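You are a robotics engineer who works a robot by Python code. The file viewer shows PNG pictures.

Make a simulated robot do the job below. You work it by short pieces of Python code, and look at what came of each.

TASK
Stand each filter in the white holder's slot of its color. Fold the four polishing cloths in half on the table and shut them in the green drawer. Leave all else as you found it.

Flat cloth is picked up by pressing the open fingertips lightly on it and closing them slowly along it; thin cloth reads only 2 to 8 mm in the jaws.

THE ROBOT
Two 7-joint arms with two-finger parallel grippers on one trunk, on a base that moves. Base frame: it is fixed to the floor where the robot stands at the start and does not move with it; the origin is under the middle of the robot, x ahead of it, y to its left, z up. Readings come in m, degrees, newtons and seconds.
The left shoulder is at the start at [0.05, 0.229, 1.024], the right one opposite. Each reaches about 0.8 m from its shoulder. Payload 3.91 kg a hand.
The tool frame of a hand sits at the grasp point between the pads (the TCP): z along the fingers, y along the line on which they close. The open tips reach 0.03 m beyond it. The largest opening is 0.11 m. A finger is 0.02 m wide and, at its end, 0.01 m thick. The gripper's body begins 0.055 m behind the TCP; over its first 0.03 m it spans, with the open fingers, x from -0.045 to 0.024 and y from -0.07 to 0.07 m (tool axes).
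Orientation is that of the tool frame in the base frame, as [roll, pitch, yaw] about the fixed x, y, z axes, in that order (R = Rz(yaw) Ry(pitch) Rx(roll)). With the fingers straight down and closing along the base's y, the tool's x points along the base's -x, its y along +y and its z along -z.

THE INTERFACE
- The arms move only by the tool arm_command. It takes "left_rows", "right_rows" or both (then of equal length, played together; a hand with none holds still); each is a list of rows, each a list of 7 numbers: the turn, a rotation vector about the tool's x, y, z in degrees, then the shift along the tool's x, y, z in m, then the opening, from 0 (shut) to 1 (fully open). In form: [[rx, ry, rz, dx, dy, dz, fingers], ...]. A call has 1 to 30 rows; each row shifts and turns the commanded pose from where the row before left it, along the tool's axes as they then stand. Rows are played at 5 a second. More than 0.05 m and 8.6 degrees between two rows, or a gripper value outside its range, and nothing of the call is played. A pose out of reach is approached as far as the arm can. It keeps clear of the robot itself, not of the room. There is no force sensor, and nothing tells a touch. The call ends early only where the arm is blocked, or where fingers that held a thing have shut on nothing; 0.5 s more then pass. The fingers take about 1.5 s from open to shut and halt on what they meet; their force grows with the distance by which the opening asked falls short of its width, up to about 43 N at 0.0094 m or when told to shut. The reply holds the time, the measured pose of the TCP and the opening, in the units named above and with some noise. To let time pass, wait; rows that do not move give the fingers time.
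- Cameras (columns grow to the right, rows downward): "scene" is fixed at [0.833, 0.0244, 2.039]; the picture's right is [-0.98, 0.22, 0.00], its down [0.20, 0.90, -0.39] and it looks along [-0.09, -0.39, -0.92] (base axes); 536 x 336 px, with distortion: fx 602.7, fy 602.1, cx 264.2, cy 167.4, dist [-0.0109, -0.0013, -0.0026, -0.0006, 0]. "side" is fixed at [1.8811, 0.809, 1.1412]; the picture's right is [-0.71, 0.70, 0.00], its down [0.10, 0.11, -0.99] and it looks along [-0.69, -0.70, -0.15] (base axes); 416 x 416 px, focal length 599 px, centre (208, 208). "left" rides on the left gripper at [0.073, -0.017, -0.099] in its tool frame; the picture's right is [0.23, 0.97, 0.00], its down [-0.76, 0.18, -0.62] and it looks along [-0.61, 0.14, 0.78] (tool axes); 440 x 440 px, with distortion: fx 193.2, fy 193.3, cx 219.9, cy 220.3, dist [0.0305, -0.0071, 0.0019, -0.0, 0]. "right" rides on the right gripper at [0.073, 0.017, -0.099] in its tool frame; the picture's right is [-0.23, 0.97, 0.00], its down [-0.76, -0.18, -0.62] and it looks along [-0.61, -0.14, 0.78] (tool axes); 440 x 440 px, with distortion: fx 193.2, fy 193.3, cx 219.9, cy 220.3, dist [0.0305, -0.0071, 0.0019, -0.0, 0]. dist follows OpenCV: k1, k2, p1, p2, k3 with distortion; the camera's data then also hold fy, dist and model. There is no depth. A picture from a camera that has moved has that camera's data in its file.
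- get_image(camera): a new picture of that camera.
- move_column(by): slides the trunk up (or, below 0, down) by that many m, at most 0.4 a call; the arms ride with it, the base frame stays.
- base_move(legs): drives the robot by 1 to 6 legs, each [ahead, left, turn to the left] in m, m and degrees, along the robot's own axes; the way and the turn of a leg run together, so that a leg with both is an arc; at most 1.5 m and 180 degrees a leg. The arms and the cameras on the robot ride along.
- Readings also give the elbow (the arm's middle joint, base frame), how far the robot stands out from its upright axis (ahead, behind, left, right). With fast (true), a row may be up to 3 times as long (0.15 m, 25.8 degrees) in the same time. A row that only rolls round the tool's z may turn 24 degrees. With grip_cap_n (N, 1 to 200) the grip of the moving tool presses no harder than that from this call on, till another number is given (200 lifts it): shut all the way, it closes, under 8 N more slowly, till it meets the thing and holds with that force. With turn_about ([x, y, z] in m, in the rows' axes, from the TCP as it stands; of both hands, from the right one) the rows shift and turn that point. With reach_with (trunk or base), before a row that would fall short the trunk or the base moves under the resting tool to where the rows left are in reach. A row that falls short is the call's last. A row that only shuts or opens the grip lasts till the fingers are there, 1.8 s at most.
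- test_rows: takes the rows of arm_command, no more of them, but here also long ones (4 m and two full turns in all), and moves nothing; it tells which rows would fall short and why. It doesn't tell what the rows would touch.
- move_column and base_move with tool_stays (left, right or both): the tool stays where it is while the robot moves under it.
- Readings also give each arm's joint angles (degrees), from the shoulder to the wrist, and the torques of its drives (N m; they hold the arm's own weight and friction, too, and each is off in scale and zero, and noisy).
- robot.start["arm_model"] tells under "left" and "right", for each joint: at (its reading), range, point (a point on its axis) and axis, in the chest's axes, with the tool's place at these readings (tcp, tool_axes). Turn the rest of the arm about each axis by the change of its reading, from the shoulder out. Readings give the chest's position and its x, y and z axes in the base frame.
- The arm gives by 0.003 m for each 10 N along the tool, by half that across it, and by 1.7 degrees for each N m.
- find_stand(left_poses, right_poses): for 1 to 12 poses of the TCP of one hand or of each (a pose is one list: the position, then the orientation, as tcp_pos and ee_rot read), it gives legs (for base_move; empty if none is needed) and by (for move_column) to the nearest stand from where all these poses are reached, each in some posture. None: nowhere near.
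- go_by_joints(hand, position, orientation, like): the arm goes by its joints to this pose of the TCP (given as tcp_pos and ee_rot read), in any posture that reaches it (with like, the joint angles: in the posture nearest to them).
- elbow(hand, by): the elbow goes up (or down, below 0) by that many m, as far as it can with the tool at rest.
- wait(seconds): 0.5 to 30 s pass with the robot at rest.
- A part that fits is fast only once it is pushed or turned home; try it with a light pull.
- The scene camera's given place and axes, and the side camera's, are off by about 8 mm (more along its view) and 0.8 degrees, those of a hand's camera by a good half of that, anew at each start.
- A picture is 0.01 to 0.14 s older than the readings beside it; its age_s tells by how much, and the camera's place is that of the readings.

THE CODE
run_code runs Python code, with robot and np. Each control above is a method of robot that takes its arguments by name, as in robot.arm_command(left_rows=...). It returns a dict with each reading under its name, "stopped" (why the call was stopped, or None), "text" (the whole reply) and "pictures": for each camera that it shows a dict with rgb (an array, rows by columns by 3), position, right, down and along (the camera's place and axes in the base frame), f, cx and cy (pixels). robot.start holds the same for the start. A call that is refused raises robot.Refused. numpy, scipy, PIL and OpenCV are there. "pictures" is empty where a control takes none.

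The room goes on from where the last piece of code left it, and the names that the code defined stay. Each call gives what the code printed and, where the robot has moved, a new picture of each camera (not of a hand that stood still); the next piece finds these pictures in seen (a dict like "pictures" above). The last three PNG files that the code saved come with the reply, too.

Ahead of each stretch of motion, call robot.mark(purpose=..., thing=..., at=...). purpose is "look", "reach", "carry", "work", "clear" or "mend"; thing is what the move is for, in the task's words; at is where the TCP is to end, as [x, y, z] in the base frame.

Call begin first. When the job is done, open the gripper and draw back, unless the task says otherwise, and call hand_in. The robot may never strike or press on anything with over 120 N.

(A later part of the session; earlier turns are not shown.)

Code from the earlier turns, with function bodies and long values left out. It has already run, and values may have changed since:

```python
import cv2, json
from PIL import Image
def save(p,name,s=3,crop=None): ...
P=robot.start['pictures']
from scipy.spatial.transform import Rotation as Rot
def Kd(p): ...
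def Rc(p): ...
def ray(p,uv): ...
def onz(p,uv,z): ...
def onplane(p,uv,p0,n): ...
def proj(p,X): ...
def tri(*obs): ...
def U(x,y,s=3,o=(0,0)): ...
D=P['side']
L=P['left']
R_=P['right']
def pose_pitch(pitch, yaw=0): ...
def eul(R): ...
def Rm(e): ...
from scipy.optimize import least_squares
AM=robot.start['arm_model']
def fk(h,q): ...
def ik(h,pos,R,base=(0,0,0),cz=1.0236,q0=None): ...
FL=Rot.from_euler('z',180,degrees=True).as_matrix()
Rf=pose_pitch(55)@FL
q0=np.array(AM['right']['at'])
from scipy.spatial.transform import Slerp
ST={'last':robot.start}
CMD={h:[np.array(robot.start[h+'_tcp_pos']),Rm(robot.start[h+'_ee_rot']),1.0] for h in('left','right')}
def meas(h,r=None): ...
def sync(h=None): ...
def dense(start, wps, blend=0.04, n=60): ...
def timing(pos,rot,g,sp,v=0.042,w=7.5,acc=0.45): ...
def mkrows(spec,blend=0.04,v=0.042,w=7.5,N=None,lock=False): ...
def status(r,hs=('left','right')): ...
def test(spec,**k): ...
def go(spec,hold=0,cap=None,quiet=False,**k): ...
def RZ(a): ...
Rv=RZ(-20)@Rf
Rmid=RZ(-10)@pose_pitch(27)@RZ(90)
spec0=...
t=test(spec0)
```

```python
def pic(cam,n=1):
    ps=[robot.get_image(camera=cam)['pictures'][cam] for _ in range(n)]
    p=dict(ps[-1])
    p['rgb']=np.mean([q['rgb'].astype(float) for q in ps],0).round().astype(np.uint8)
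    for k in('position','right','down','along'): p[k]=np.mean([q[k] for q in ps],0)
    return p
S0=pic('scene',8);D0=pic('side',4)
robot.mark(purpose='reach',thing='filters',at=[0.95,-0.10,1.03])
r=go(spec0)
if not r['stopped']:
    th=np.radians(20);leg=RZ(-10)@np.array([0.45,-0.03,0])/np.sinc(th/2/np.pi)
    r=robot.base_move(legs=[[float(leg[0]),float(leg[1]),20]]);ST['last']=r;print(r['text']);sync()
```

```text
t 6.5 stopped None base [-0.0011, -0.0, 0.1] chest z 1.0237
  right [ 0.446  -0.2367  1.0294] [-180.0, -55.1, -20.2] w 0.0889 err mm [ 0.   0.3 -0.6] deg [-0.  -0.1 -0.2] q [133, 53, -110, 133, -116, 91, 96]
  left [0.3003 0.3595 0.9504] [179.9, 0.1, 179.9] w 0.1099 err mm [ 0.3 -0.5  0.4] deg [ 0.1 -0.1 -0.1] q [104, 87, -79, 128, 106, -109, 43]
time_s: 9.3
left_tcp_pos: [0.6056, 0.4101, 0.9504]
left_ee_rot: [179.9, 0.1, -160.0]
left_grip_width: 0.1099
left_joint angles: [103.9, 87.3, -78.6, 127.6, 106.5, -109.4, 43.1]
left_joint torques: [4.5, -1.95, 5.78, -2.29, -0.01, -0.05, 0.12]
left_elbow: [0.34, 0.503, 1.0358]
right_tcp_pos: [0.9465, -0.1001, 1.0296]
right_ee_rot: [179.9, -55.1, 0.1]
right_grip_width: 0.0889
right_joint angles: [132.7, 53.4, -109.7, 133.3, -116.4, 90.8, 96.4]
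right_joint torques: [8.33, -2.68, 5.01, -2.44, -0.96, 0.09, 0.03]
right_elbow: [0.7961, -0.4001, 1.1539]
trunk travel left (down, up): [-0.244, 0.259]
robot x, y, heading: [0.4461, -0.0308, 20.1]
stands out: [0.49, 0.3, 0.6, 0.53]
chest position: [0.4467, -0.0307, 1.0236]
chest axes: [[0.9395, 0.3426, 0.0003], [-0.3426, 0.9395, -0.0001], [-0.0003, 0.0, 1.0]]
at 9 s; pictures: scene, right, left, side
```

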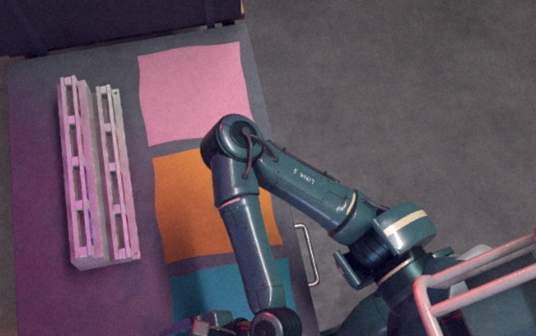

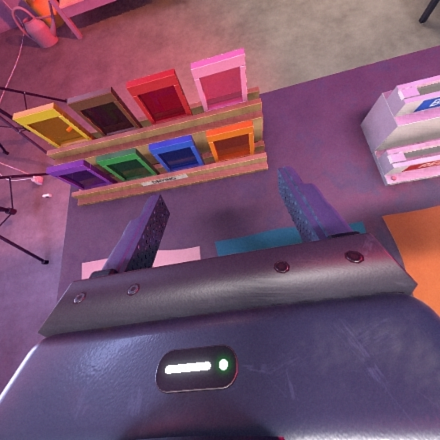

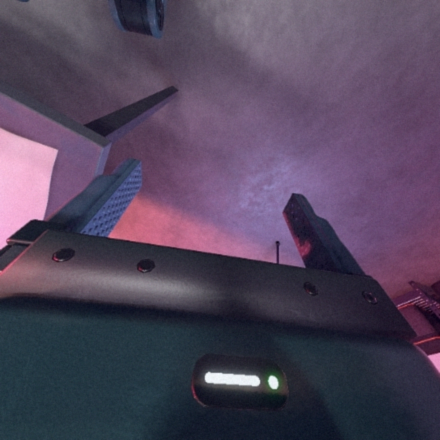

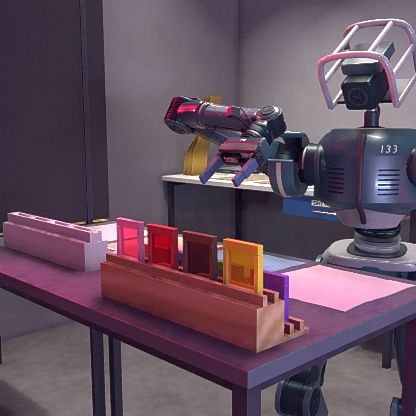

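```python
A1=pic('right',4);D1=pic('side',2)
print({k:A1[k] for k in('position','right','down','along')})
save(A1,'a.png',8,(130,40,290,200));save(A1,'b.png',8,(5,75,165,215));save(D1,'c.png',5,(190,130,416,416))
```

```text
{'position': array([ 0.9075, -0.1163,  1.1462]), 'right': array([-0.1305, -0.9742, -0.1842]), 'down': array([-0.9466,  0.1777, -0.2691]), 'along': array([ 0.2948,  0.1392, -0.9453])}
at 9 s; pictures: a.png, b.png, c.png
```

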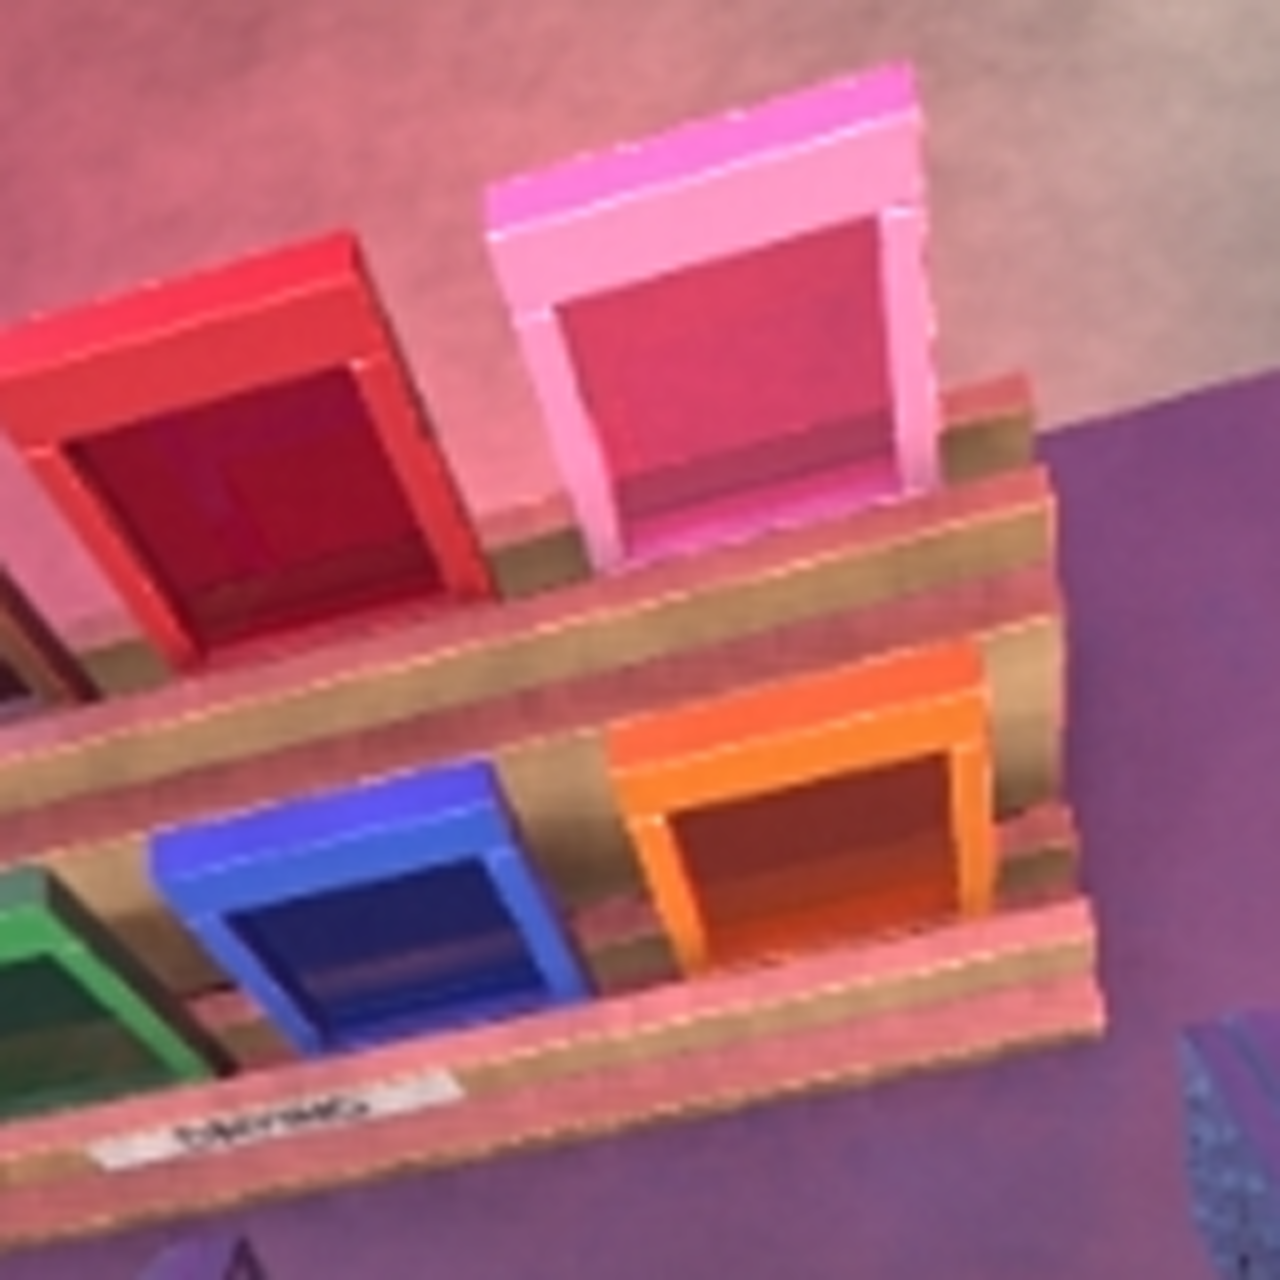

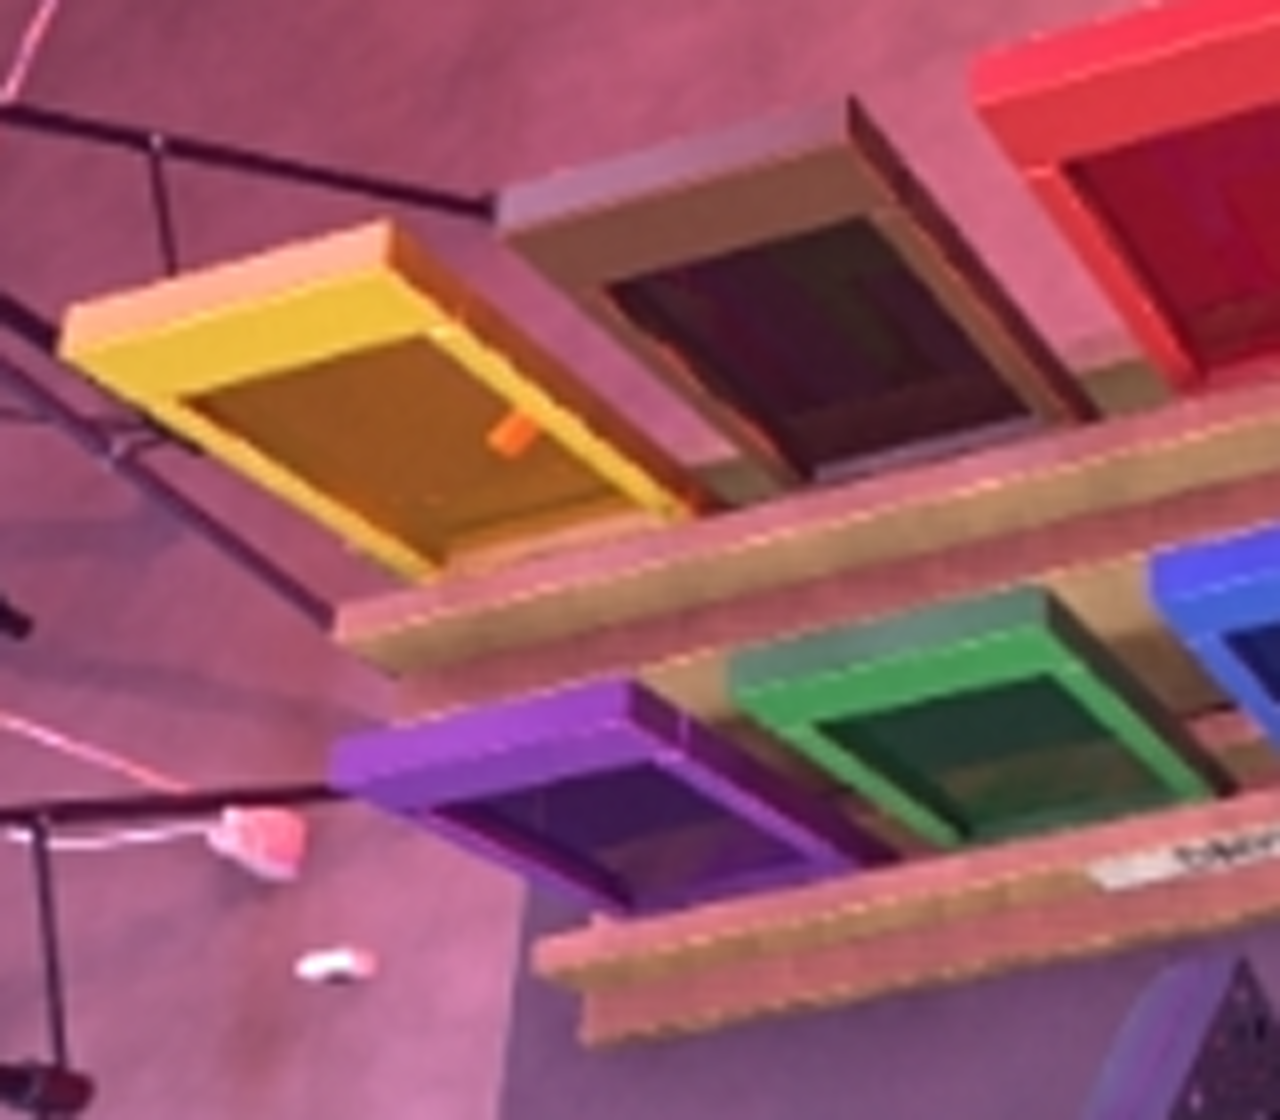

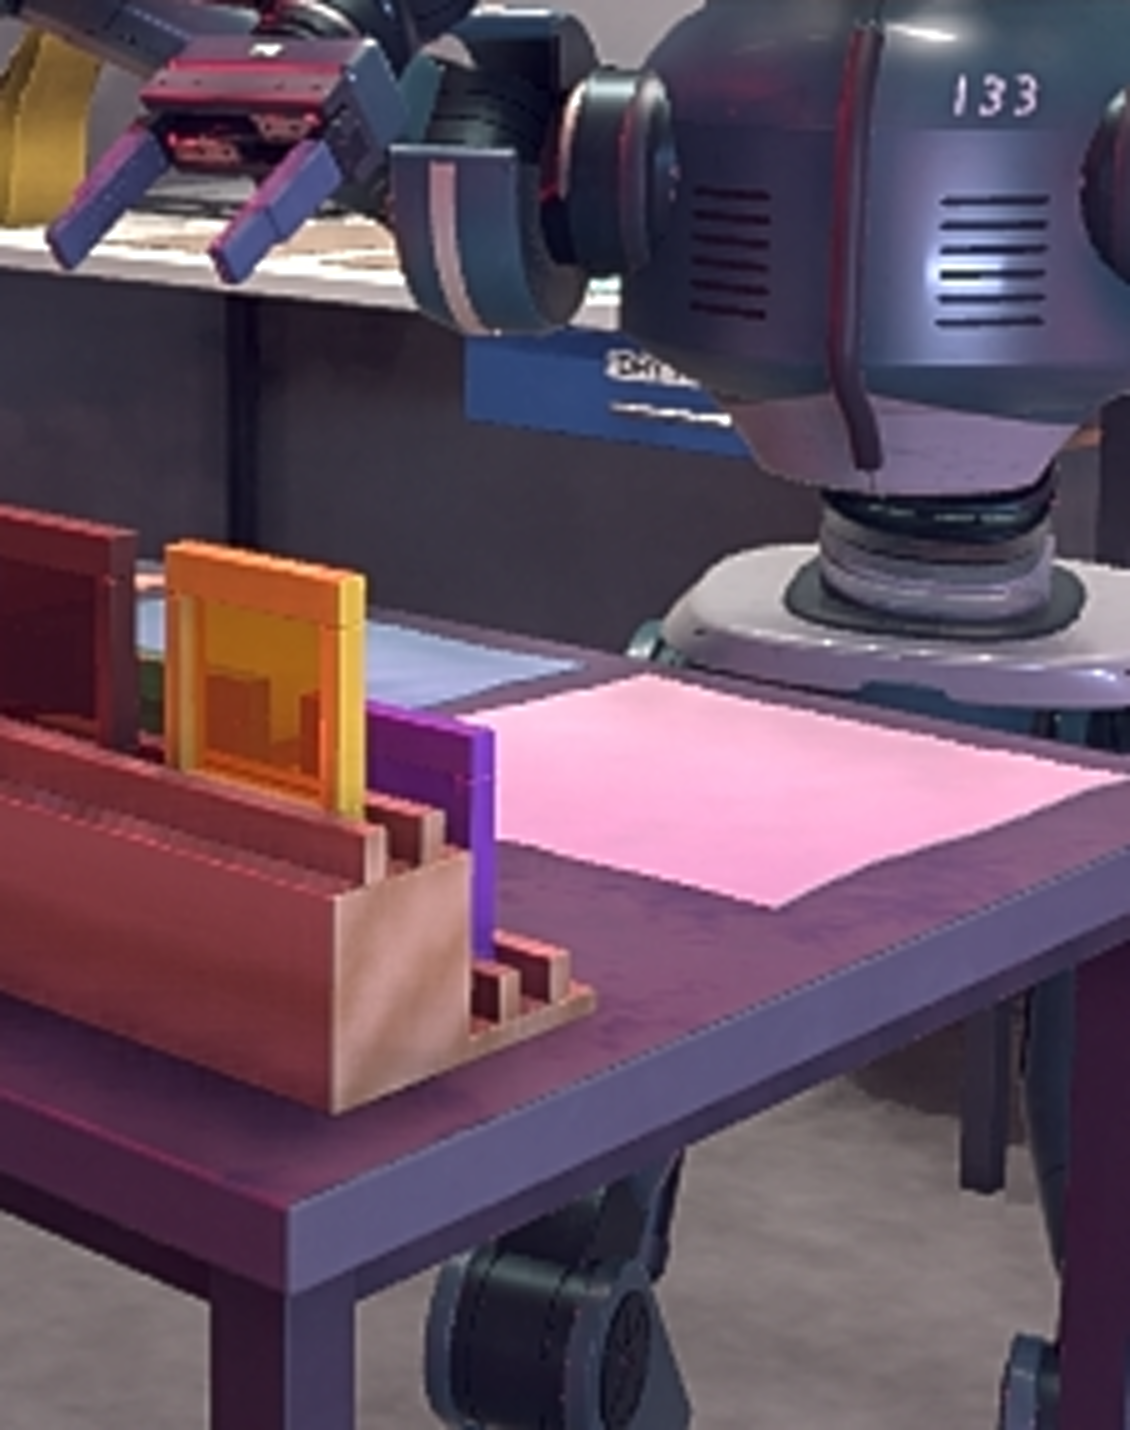

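```python
ua=lambda x,y:U(x,y,8,(130,40));ub=lambda x,y:U(x,y,8,(5,75));ud=lambda x,y:U(x,y,6,(90,205))
# corners: BL (+x,+y), BR (+x,-y), FL, FR
C1=dict(pink=[ua(487,187),ua(910,60),ua(490,238),ua(920,110)],red=[ub(972,64),ua(355,230),ub(975,105),ua(357,274)],
 brown=[ub(497,197),ub(852,95),ub(498,235),ub(850,138)],yellow=[ub(68,308),ub(390,220),ub(60,352),ub(385,262)],
 orange=[ua(607,724),ua(978,637),ua(612,774),ua(985,686)],blue=[ua(150,833),ua(492,757),ua(158,880),ua(497,800)],
 green=[ub(730,652),ub(1047,585),ub(730,695),ub(1045,625)],purple=[ub(335,742),ub(632,678),ub(330,782),ub(622,717)])
CD=dict(pink=[ud(298,108),ud(160,82),ud(320,103)],red=[ud(503,148),ud(343,120),ud(526,142)],brown=[ud(733,196),ud(556,162),ud(763,189)],yellow=[ud(1005,247),ud(800,208),ud(1037,241)],purple=[ud(1168,432),None,ud(1193,426)])
for k,v in CD.items():
    for i,uv in enumerate(v):
        if uv: print(k,i,*tri((A1,C1[k][i]),(D,uv)))
for k,v in C1.items():
    z=0.944 if k in('pink','red','brown','yellow') else 0.884
    X=np.array([onz(A1,uv,z) for uv in v]);print(k,X.mean(0),'w',(X[0]+X[2]-X[1]-X[3])[:2]/2,'t',(X[0]+X[1]-X[2]-X[3])[:2]/2)
print('rack',tri((A1,ub(590,1047)),(D,ud(1312,760))),tri((A1,ub(535,975)),(D,ud(1283,692))),tri((A1,ub(338,640)),(D,ud(1131,522))))
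save(A1,'a.png',8,(340,70,440,200))
```

```text
pink 0 [ 1.1986 -0.0742  0.9508] [0.0056, 0.0056]
pink 1 [ 1.197  -0.1486  0.9507] [0.0059, 0.0059]
pink 2 [ 1.189  -0.074   0.9504] [0.0045, 0.0045]
red 0 [1.2014 0.0261 0.9502] [0.0047, 0.0047]
red 1 [ 1.2004 -0.0493  0.9498] [0.0051, 0.0051]
red 2 [1.1914 0.0253 0.9503] [0.0044, 0.0044]
brown 0 [1.2069 0.1284 0.9496] [0.0032, 0.0032]
brown 1 [1.2038 0.0516 0.9495] [0.0047, 0.0047]
brown 2 [1.1959 0.1275 0.9499] [0.0042, 0.0042]
yellow 0 [1.2111 0.229  0.9503] [0.0035, 0.0035]
yellow 1 [1.2082 0.1533 0.9499] [0.0043, 0.0043]
yellow 2 [1.2002 0.2297 0.9501] [0.0039, 0.0039]
purple 0 [1.1462 0.2304 0.89  ] [0.004, 0.004]
purple 2 [1.136  0.2308 0.8897] [0.0041, 0.0041]
pink [ 1.2109 -0.114   0.944 ] w [0.0009 0.0785] t [ 0.0124 -0.0004]
red [ 1.2116 -0.0102  0.944 ] w [0.0002 0.0778] t [0.0108 0.0001]
brown [1.213  0.0938 0.944 ] w [0.0007 0.0782] t [0.0106 0.0006]
yellow [1.2157 0.1973 0.944 ] w [0.0012 0.0776] t [0.0114 0.0004]
orange [ 1.1426 -0.1128  0.884 ] w [0.0015 0.0773] t [ 0.0123 -0.0005]
blue [ 1.1439 -0.0103  0.884 ] w [0.0014 0.0773] t [0.0118 0.0008]
green [1.145  0.0924 0.884 ] w [0.002  0.0772] t [0.0109 0.    ]
purple [1.147  0.1954 0.884 ] w [0.0016 0.0769] t [ 0.0103 -0.0007]
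rack (array([1.1102, 0.2544, 0.7961]), [0.0035, 0.0035]) (array([1.1225, 0.252 , 0.8175]), [0.0044, 0.0044]) (array([1.1868, 0.2501, 0.878 ]), [0.0045, 0.0045])
at 9 s; pictures: a.png
```

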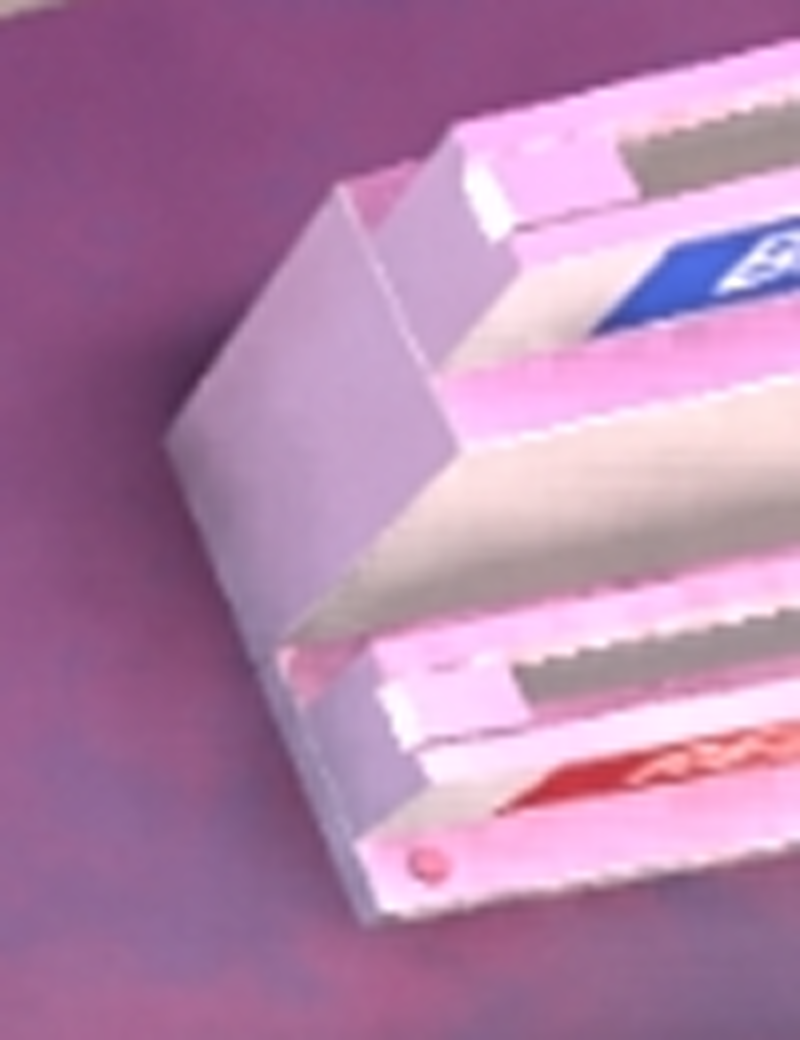

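```python
def overlay(p,name,pts=(),lines=(),s=6,crop=None,col=(0,255,0)):
    crop=crop or (0,0,p['rgb'].shape[1],p['rgb'].shape[0])
    im=cv2.resize(p['rgb'][crop[1]:crop[3],crop[0]:crop[2]],None,fx=s,fy=s,interpolation=cv2.INTER_CUBIC).copy()
    f=lambda X:((proj(p,X)-crop[:2]+.5)*s-.5)
    for X in pts:
        u=f(X)[0];cv2.circle(im,(int(round(u[0])),int(round(u[1]))),3,col,1)
    for l in lines:
        l=np.array(l,float);ll=np.concatenate([np.linspace(a,b,8) for a,b in zip(l[:-1],l[1:])])
        cv2.polylines(im,[np.round(f(ll)*16).astype(np.int32)],False,col,1,cv2.LINE_AA,4)
    Image.fromarray(im).save(name)
def fingerlines(pos,R,w):
    return [[pos+R@np.array([x,sg*w/2,z]) for x,z in [(-.01,-.03),(-.01,.03),(.01,.03),(.01,-.03)]] for sg in(-1,1)]
p_,R__=meas('right')
overlay(A1,'a.png',lines=fingerlines(p_,R__,0.0889),crop=(100,150,350,280),s=6)
p0_,R0_=meas('right',robot.start)
overlay(P['right'],'b.png',lines=fingerlines(p0_,R0_,0.11),crop=(100,150,350,280),s=6)
q0=np.array(ST['last']['right_joint angles'])
def reach(base,Rr=Rf):
  print(base)
  for nm,x,z,ys in [('rackR',1.205,0.93,(-0.11,-0.01,0.09,0.19)),('rackF',1.14,0.87,(-0.11,-0.01,0.09,0.19)),('holdR',1.11,0.95,(-0.41,-0.51,-0.61,-0.71)),('holdF',1.04,0.89,(-0.41,-0.51,-0.61,-0.71))]:
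    out=[]
    for y in ys:
        q,e=ik('right',np.array([x,y,z])-0.012*Rr[:,2],Rr,base,q0=q0);out.append((y,round(e),round(q[3])))
    print('  ',nm,out)
reach((0.446,-0.031,20.1));reach((0.48,0.0,20.1));reach((0.48,-0.1,15))
```

```text
(0.446, -0.031, 20.1)
   rackR [(-0.11, 0, 83), (-0.01, 0, 72), (0.09, 0, 52), (0.19, 14, 8)]
   rackF [(-0.11, 0, 100), (-0.01, 0, 90), (0.09, 0, 73), (0.19, 0, 43)]
   holdR [(-0.41, 0, 102), (-0.51, 0, 87), (-0.61, 0, 65), (-0.71, 0, 15)]
   holdF [(-0.41, 0, 117), (-0.51, 0, 102), (-0.61, 0, 82), (-0.71, 0, 51)]
(0.48, 0.0, 20.1)
   rackR [(-0.11, 0, 95), (-0.01, 0, 86), (0.09, 0, 71), (0.19, 0, 43)]
   rackF [(-0.11, 0, 110), (-0.01, 0, 102), (0.09, 0, 87), (0.19, 0, 65)]
   holdR [(-0.41, 0, 105), (-0.51, 0, 89), (-0.61, 0, 65), (-0.71, 3, 8)]
   holdF [(-0.41, 0, 119), (-0.51, 0, 103), (-0.61, 0, 80), (-0.71, 0, 45)]
(0.48, -0.1, 15)
   rackR [(-0.11, 0, 80), (-0.01, 0, 63), (0.09, 0, 27), (0.19, 54, 22)]
   rackF [(-0.11, 0, 96), (-0.01, 0, 81), (0.09, 0, 56), (0.19, 28, 32)]
   holdR [(-0.41, 0, 112), (-0.51, 0, 103), (-0.61, 0, 87), (-0.71, 0, 64)]
   holdF [(-0.41, 0, 128), (-0.51, 0, 117), (-0.61, 0, 102), (-0.71, 0, 80)]
at 9 s; pictures: a.png, b.png
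```

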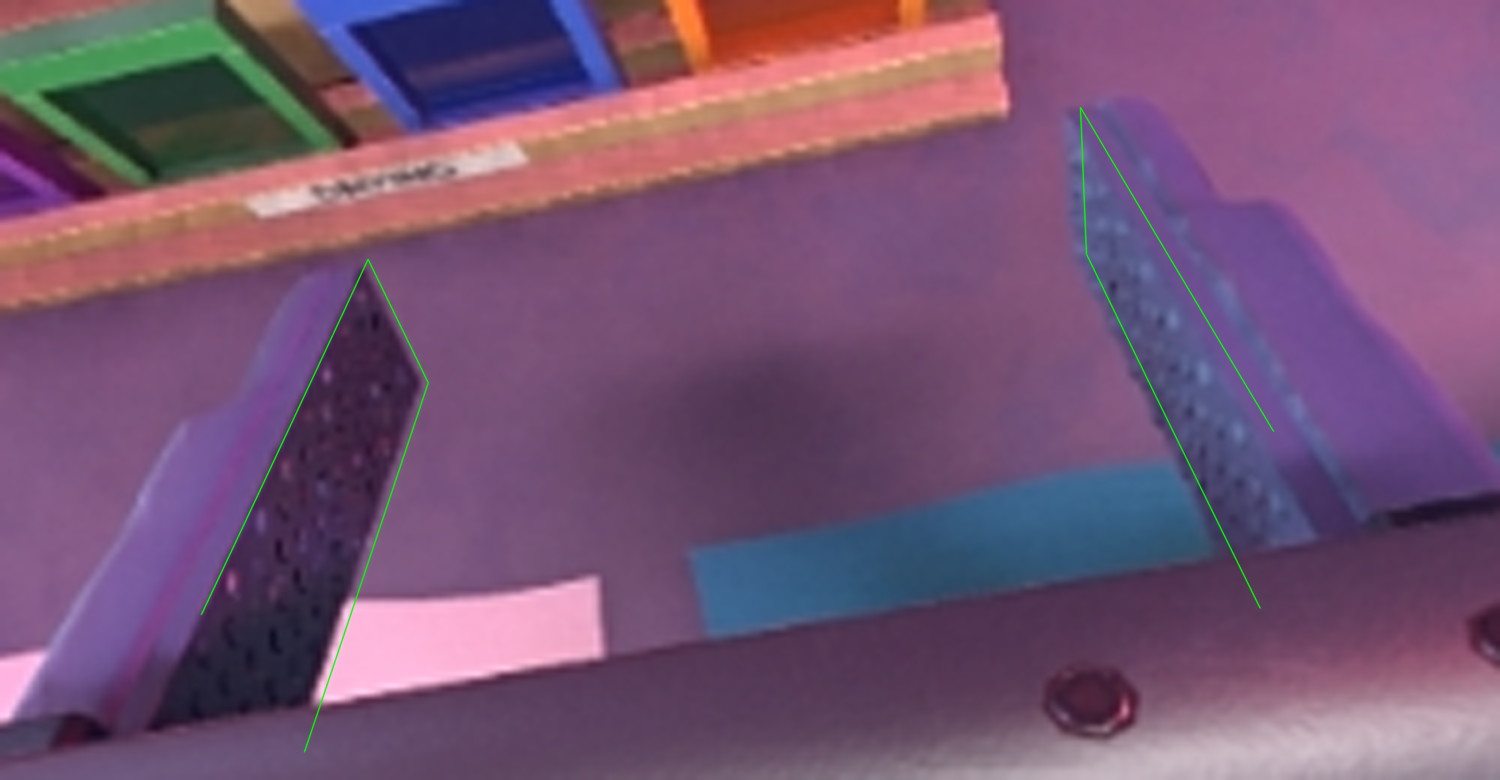

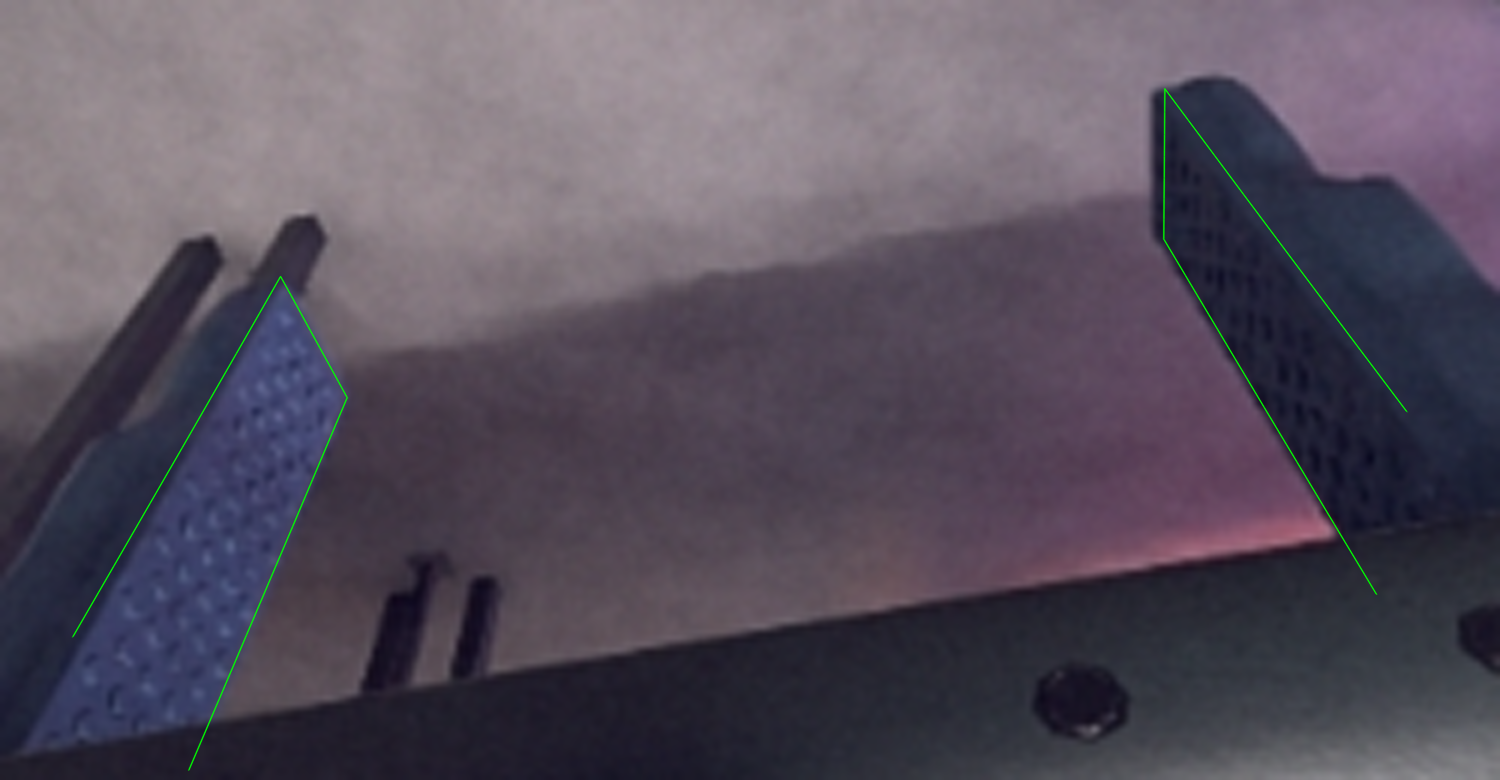

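```python
zf=Rf[:,2]
robot.mark(purpose='reach',thing='blue filter',at=[1.128,-0.01,0.875])
r=go({'right':[([1.078,-0.011,0.911],Rf,0.8)]})
A2=pic('right',4)
save(A2,'a.png',6,(100,20,340,230));save(A2,'b.png',4)
```

```text
t 11.2 stopped None base [0.4466, -0.0307, 20.1] chest z 1.0242
  right [ 1.0784 -0.0103  0.9114] [180.0, -55.1, -0.2] w 0.0889 err mm [0.4 0.7 0.4] deg [-0.  -0.1 -0.2] q [110, 34, -117, 103, -134, 74, 101]
at 11 s; pictures: scene, right, side, a.png, b.png
```

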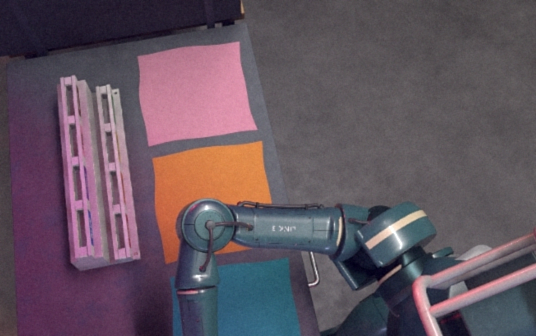

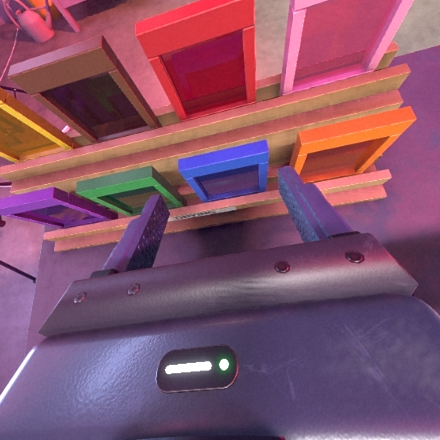

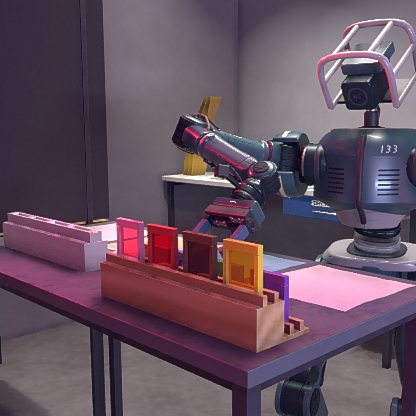

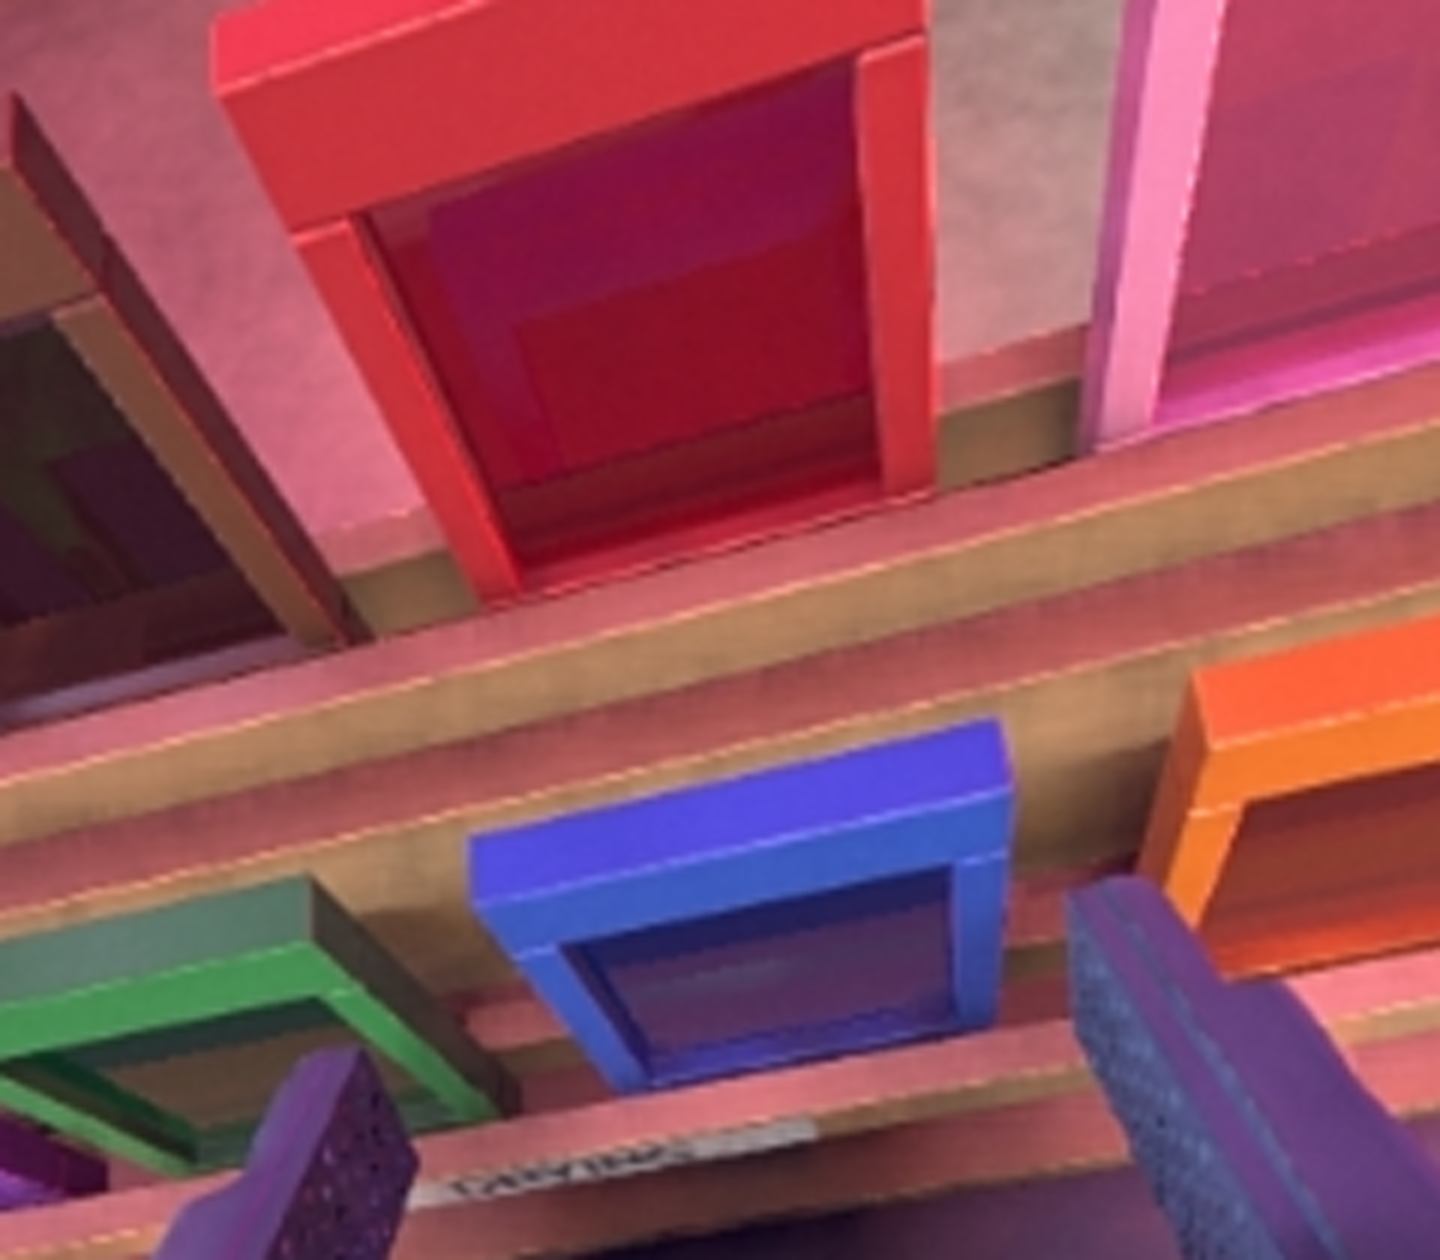

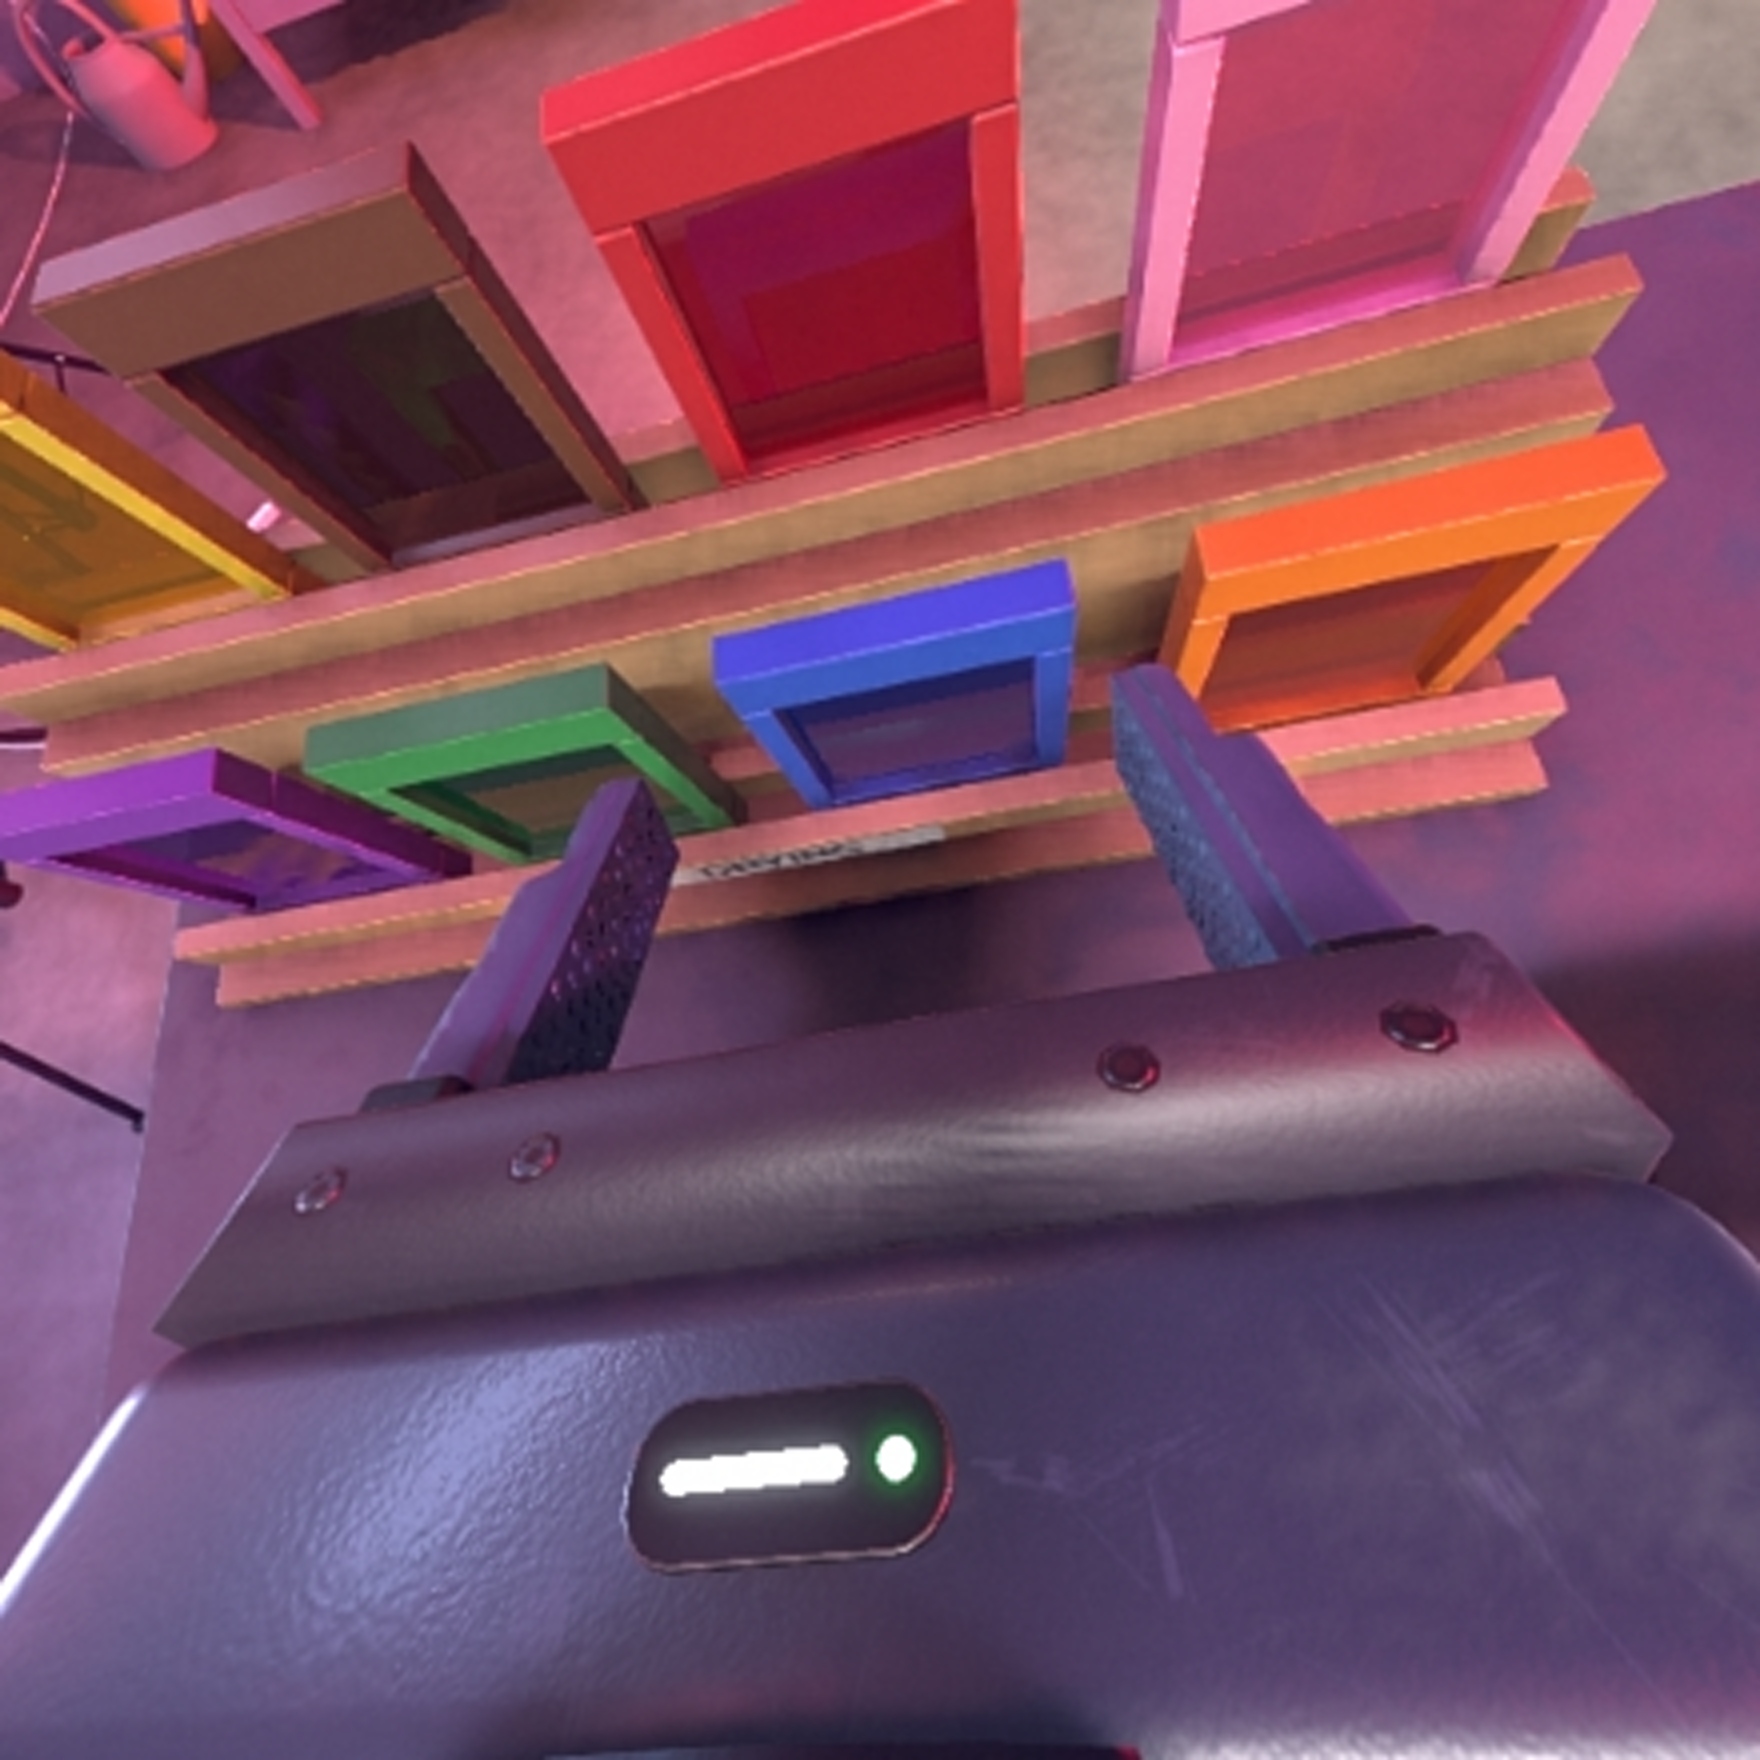

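```python
u4=lambda x,y:U(x,y,4);u6=lambda x,y:U(x,y,6,(100,20))
C2=dict(blue=[u6(470,835),u6(998,719),u6(474,906),u6(1012,790)],orange=[u4(1196,528),u4(1642,424),u4(1208,578),u4(1666,474)],green=[u4(308,729),u4(605,663),u4(304,770),u4(607,707)],red=[u4(541,96),None,u4(545,143),None],brown=[u4(42,264),u4(410,141),u4(32,305),u4(407,184)],purple=[None,u4(215,748),None,u4(213,789)])
for k,v in C2.items():
    for i,uv in enumerate(v):
        if uv: print(k,i,*tri((A1,C1[k][i]),(A2,uv)))
for n,a,b in [('frontrail top front -y',ua(1097,937),u4(1565,710)),('plate front -y',ua(1105,1027),u4(1548,786)),('rear rail top front',ua(1055,497),u4(1644,288)),('block top front',ua(1063,612),u4(1613,408)),('plate +y',ub(588,1042),u4(219,1002)),('rail+y',ub(535,975),u4(175,958))]:
    print(n,*tri((A1,a),(A2,b)))
```

```text
blue 0 [1.1338 0.0183 0.903 ] [0.0006, 0.0006]
blue 1 [ 1.1389 -0.0517  0.8948] [0.0001, 0.0001]
blue 2 [1.129  0.0214 0.8948] [0.0003, 0.0003]
blue 3 [ 1.1288 -0.0516  0.894 ] [0.0001, 0.0001]
orange 0 [ 1.1386 -0.0761  0.8956] [0.0003, 0.0003]
orange 1 [ 1.1379 -0.1503  0.8947] [0.0, 0.0]
orange 2 [ 1.1275 -0.0757  0.8949] [0.0, 0.0]
orange 3 [ 1.1268 -0.1497  0.8947] [0.0002, 0.0002]
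green 0 [1.1501 0.1295 0.8844] [0.0012, 0.0012]
green 1 [1.1414 0.0471 0.8928] [0.0008, 0.0008]
green 2 [1.1382 0.1284 0.8852] [0.0009, 0.0009]
green 3 [1.1284 0.0454 0.8961] [0.0009, 0.0009]
red 0 [1.2019 0.0214 0.9533] [0.0008, 0.0008]
red 2 [1.1941 0.0219 0.9517] [0.0008, 0.0008]
brown 0 [1.2206 0.1336 0.9436] [0.0014, 0.0014]
brown 1 [1.2061 0.047  0.9513] [0.0011, 0.0011]
brown 2 [1.2084 0.1315 0.9445] [0.0008, 0.0008]
brown 3 [1.1952 0.0469 0.9516] [0.0012, 0.0012]
purple 1 [1.1518 0.157  0.8824] [0.0006, 0.0006]
purple 3 [1.1421 0.159  0.8811] [0.0015, 0.0015]
frontrail top front -y [ 1.1146 -0.1721  0.8224] [0.0008, 0.0008]
plate front -y [ 1.1002 -0.172   0.8069] [0.0011, 0.0011]
rear rail top front [ 1.1774 -0.1728  0.8832] [0.0003, 0.0003]
block top front [ 1.1636 -0.1722  0.8676] [0.0001, 0.0001]
plate +y [1.1145 0.2533 0.7933] [0.0009, 0.0009]
rail+y [1.128  0.2536 0.8102] [0.0013, 0.0013]
at 11 s; pictures: none, as the robot has not moved
```

```python
def corr(p,c):
    # c: rotvec(deg) and shift(mm) in the camera's own axes
    q=dict(p);R=Rc(p);R2=R@Rot.from_rotvec(np.radians(c[:3])).as_matrix()
    q['position']=np.array(p['position'])+R@np.array(c[3:6])/1000
    q['right'],q['down'],q['along']=R2.T;return q
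uf=lambda x,y:U(x,y,6,(100,150))
FO=[(A1,p_,R__,[.01,-.0889/2,.03],uf(360,266)),(A1,p_,R__,[-.01,-.0889/2,.03],uf(421,386)),(A1,p_,R__,[.01,.0889/2,.03],uf(1063,112)),(A1,p_,R__,[-.01,.0889/2,.03],uf(1075,252)),
    (P['right'],p0_,R0_,[.01,-.055,.03],uf(278,282)),(P['right'],p0_,R0_,[-.01,-.055,.03],uf(344,398)),(P['right'],p0_,R0_,[.01,.055,.03],uf(1151,93)),(P['right'],p0_,R0_,[-.01,.055,.03],uf(1153,238))]
names=['orange','blue','green','purple','pink','red','brown','yellow']
def fcorners(c,z,w,t,yaw):
    return np.array([[c[0],c[1],z]+RZ(yaw)@np.array([sx*t/2,sy*w/2,0]) for sx,sy in[(1,1),(1,-1),(-1,1),(-1,-1)]])
def res(x):
    c=x[:6];zF,zR,w,t,yaw=x[6:11];cs=x[11:27].reshape(8,2);off=x[27:30];e=[]
    a1=corr(A1,c);a2=corr(A2,c);a2['position']=a2['position']+off/1000
    for i,k in enumerate(names):
        X=fcorners(cs[i],zF if i<4 else zR,w,t,yaw)
        for cam,C in((a1,C1),(a2,C2)):
            if k in C:
                for j in range(4):
                    if C[k][j]: e+=list((proj(cam,X[j])[0]-C[k][j])/0.4)
    for cam,p,R,l,uv in FO: e+=list((proj(corr(cam,c),p+R@np.array(l))[0]-uv)/0.8)
    e+=list(c[:3]/0.35)+list(c[3:]/3)+list(off/1.0)
    return np.array(e)
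x0=np.r_[np.zeros(6),0.894,0.954,0.074,0.011,0,np.array([[1.134 if i<4 else 1.2,-0.113+0.1*(i%4)] for i in range(8)]).ravel(),0,0,0]
s=least_squares(res,x0,x_scale=np.r_[np.ones(6),np.ones(4)*.001,1,np.ones(16)*.001,1,1,1])
print(s.x[:11],s.x[27:],np.sqrt(np.mean(s.fun**2)));print(dict(zip(names,s.x[11:27].reshape(8,2).round(4).tolist())))
CR=s.x[:6].copy();FC={k:np.r_[s.x[11+2*i:13+2*i],s.x[6 if i<4 else 7]] for i,k in enumerate(names)}
a1=corr(A1,CR);a2=corr(A2,CR)
for n,a,b in [('frontrail top front -y',ua(1097,937),u4(1565,710)),('plate front -y',ua(1105,1027),u4(1548,786)),('rear rail top front',ua(1055,497),u4(1644,288)),('block top front',ua(1063,612),u4(1613,408))]:
    print(n,*tri((a1,a),(a2,b)))
```

```text
[-0.351  -0.2389  0.5166  1.5809 -1.1511 -1.3728  0.8921  0.9518  0.0754  0.0108 -1.5888] [-0.6021  2.0465  0.9229] 0.7681305059697087
{'orange': [1.1338, -0.1147], 'blue': [1.1365, -0.0144], 'green': [1.1389, 0.0857], 'purple': [1.1418, 0.1858], 'pink': [1.1976, -0.1164], 'red': [1.2001, -0.016], 'brown': [1.2035, 0.0841], 'yellow': [1.2074, 0.1853]}
frontrail top front -y [ 1.1128 -0.173   0.822 ] [0.001, 0.001]
plate front -y [ 1.0983 -0.1726  0.8066] [0.0012, 0.0012]
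rear rail top front [ 1.1758 -0.1745  0.8825] [0.0001, 0.0001]
block top front [ 1.162  -0.1737  0.8669] [0.0001, 0.0001]
at 11 s; pictures: none, as the robot has not moved
```

```python
Rg=RZ(-1.5)@Rf
def tcpG(G,R=None):
    R=Rg if R is None else R
    return np.array(G,float)-0.012*R[:,2]
def grip(h,g,cap=None,n=1):
    rows={k+'_rows':[[0,0,0,0,0,0,float(g)]]*n for k in ([h] if isinstance(h,str) else h)}
    r=robot.arm_command(**rows,**({'grip_cap_n':cap} if cap else {}));ST['last']=r
    for k in ([h] if isinstance(h,str) else h): CMD[k][2]=float(g)
    status(r,[h] if isinstance(h,str) else h);return r
G=np.array([1.136,-0.016,0.872])
r=go({'right':[(tcpG(G),Rg,0.8,0.025)]})
A3=corr(pic('right',2),CR)
r=grip('right',0.0,cap=28)
A4=corr(pic('right',2),CR)
save(A3,'a.png',5,(100,100,350,290));save(A4,'b.png',5,(100,100,350,290))
```

```text
t 12.3 stopped None base [0.4466, -0.0308, 20.1] chest z 1.0242
  right [ 1.1269 -0.0162  0.8788] [179.7, -54.9, -1.0] w 0.0889 err mm [ 0.7 -0.5 -0.1] deg [-0.2  0.1  0.3] q [105, 32, -118, 91, -136, 67, 98]
t 13.5 stopped None base [0.4466, -0.0308, 20.1] chest z 1.0242
  right [ 1.1274 -0.0156  0.8789] [179.7, -55.0, -1.4] w 0.0756 err mm [1.2 0.1 0. ] deg [-0.2  0.  -0.1] q [105, 32, -118, 91, -136, 67, 98]
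at 14 s; pictures: scene, right, side, a.png, b.png
```

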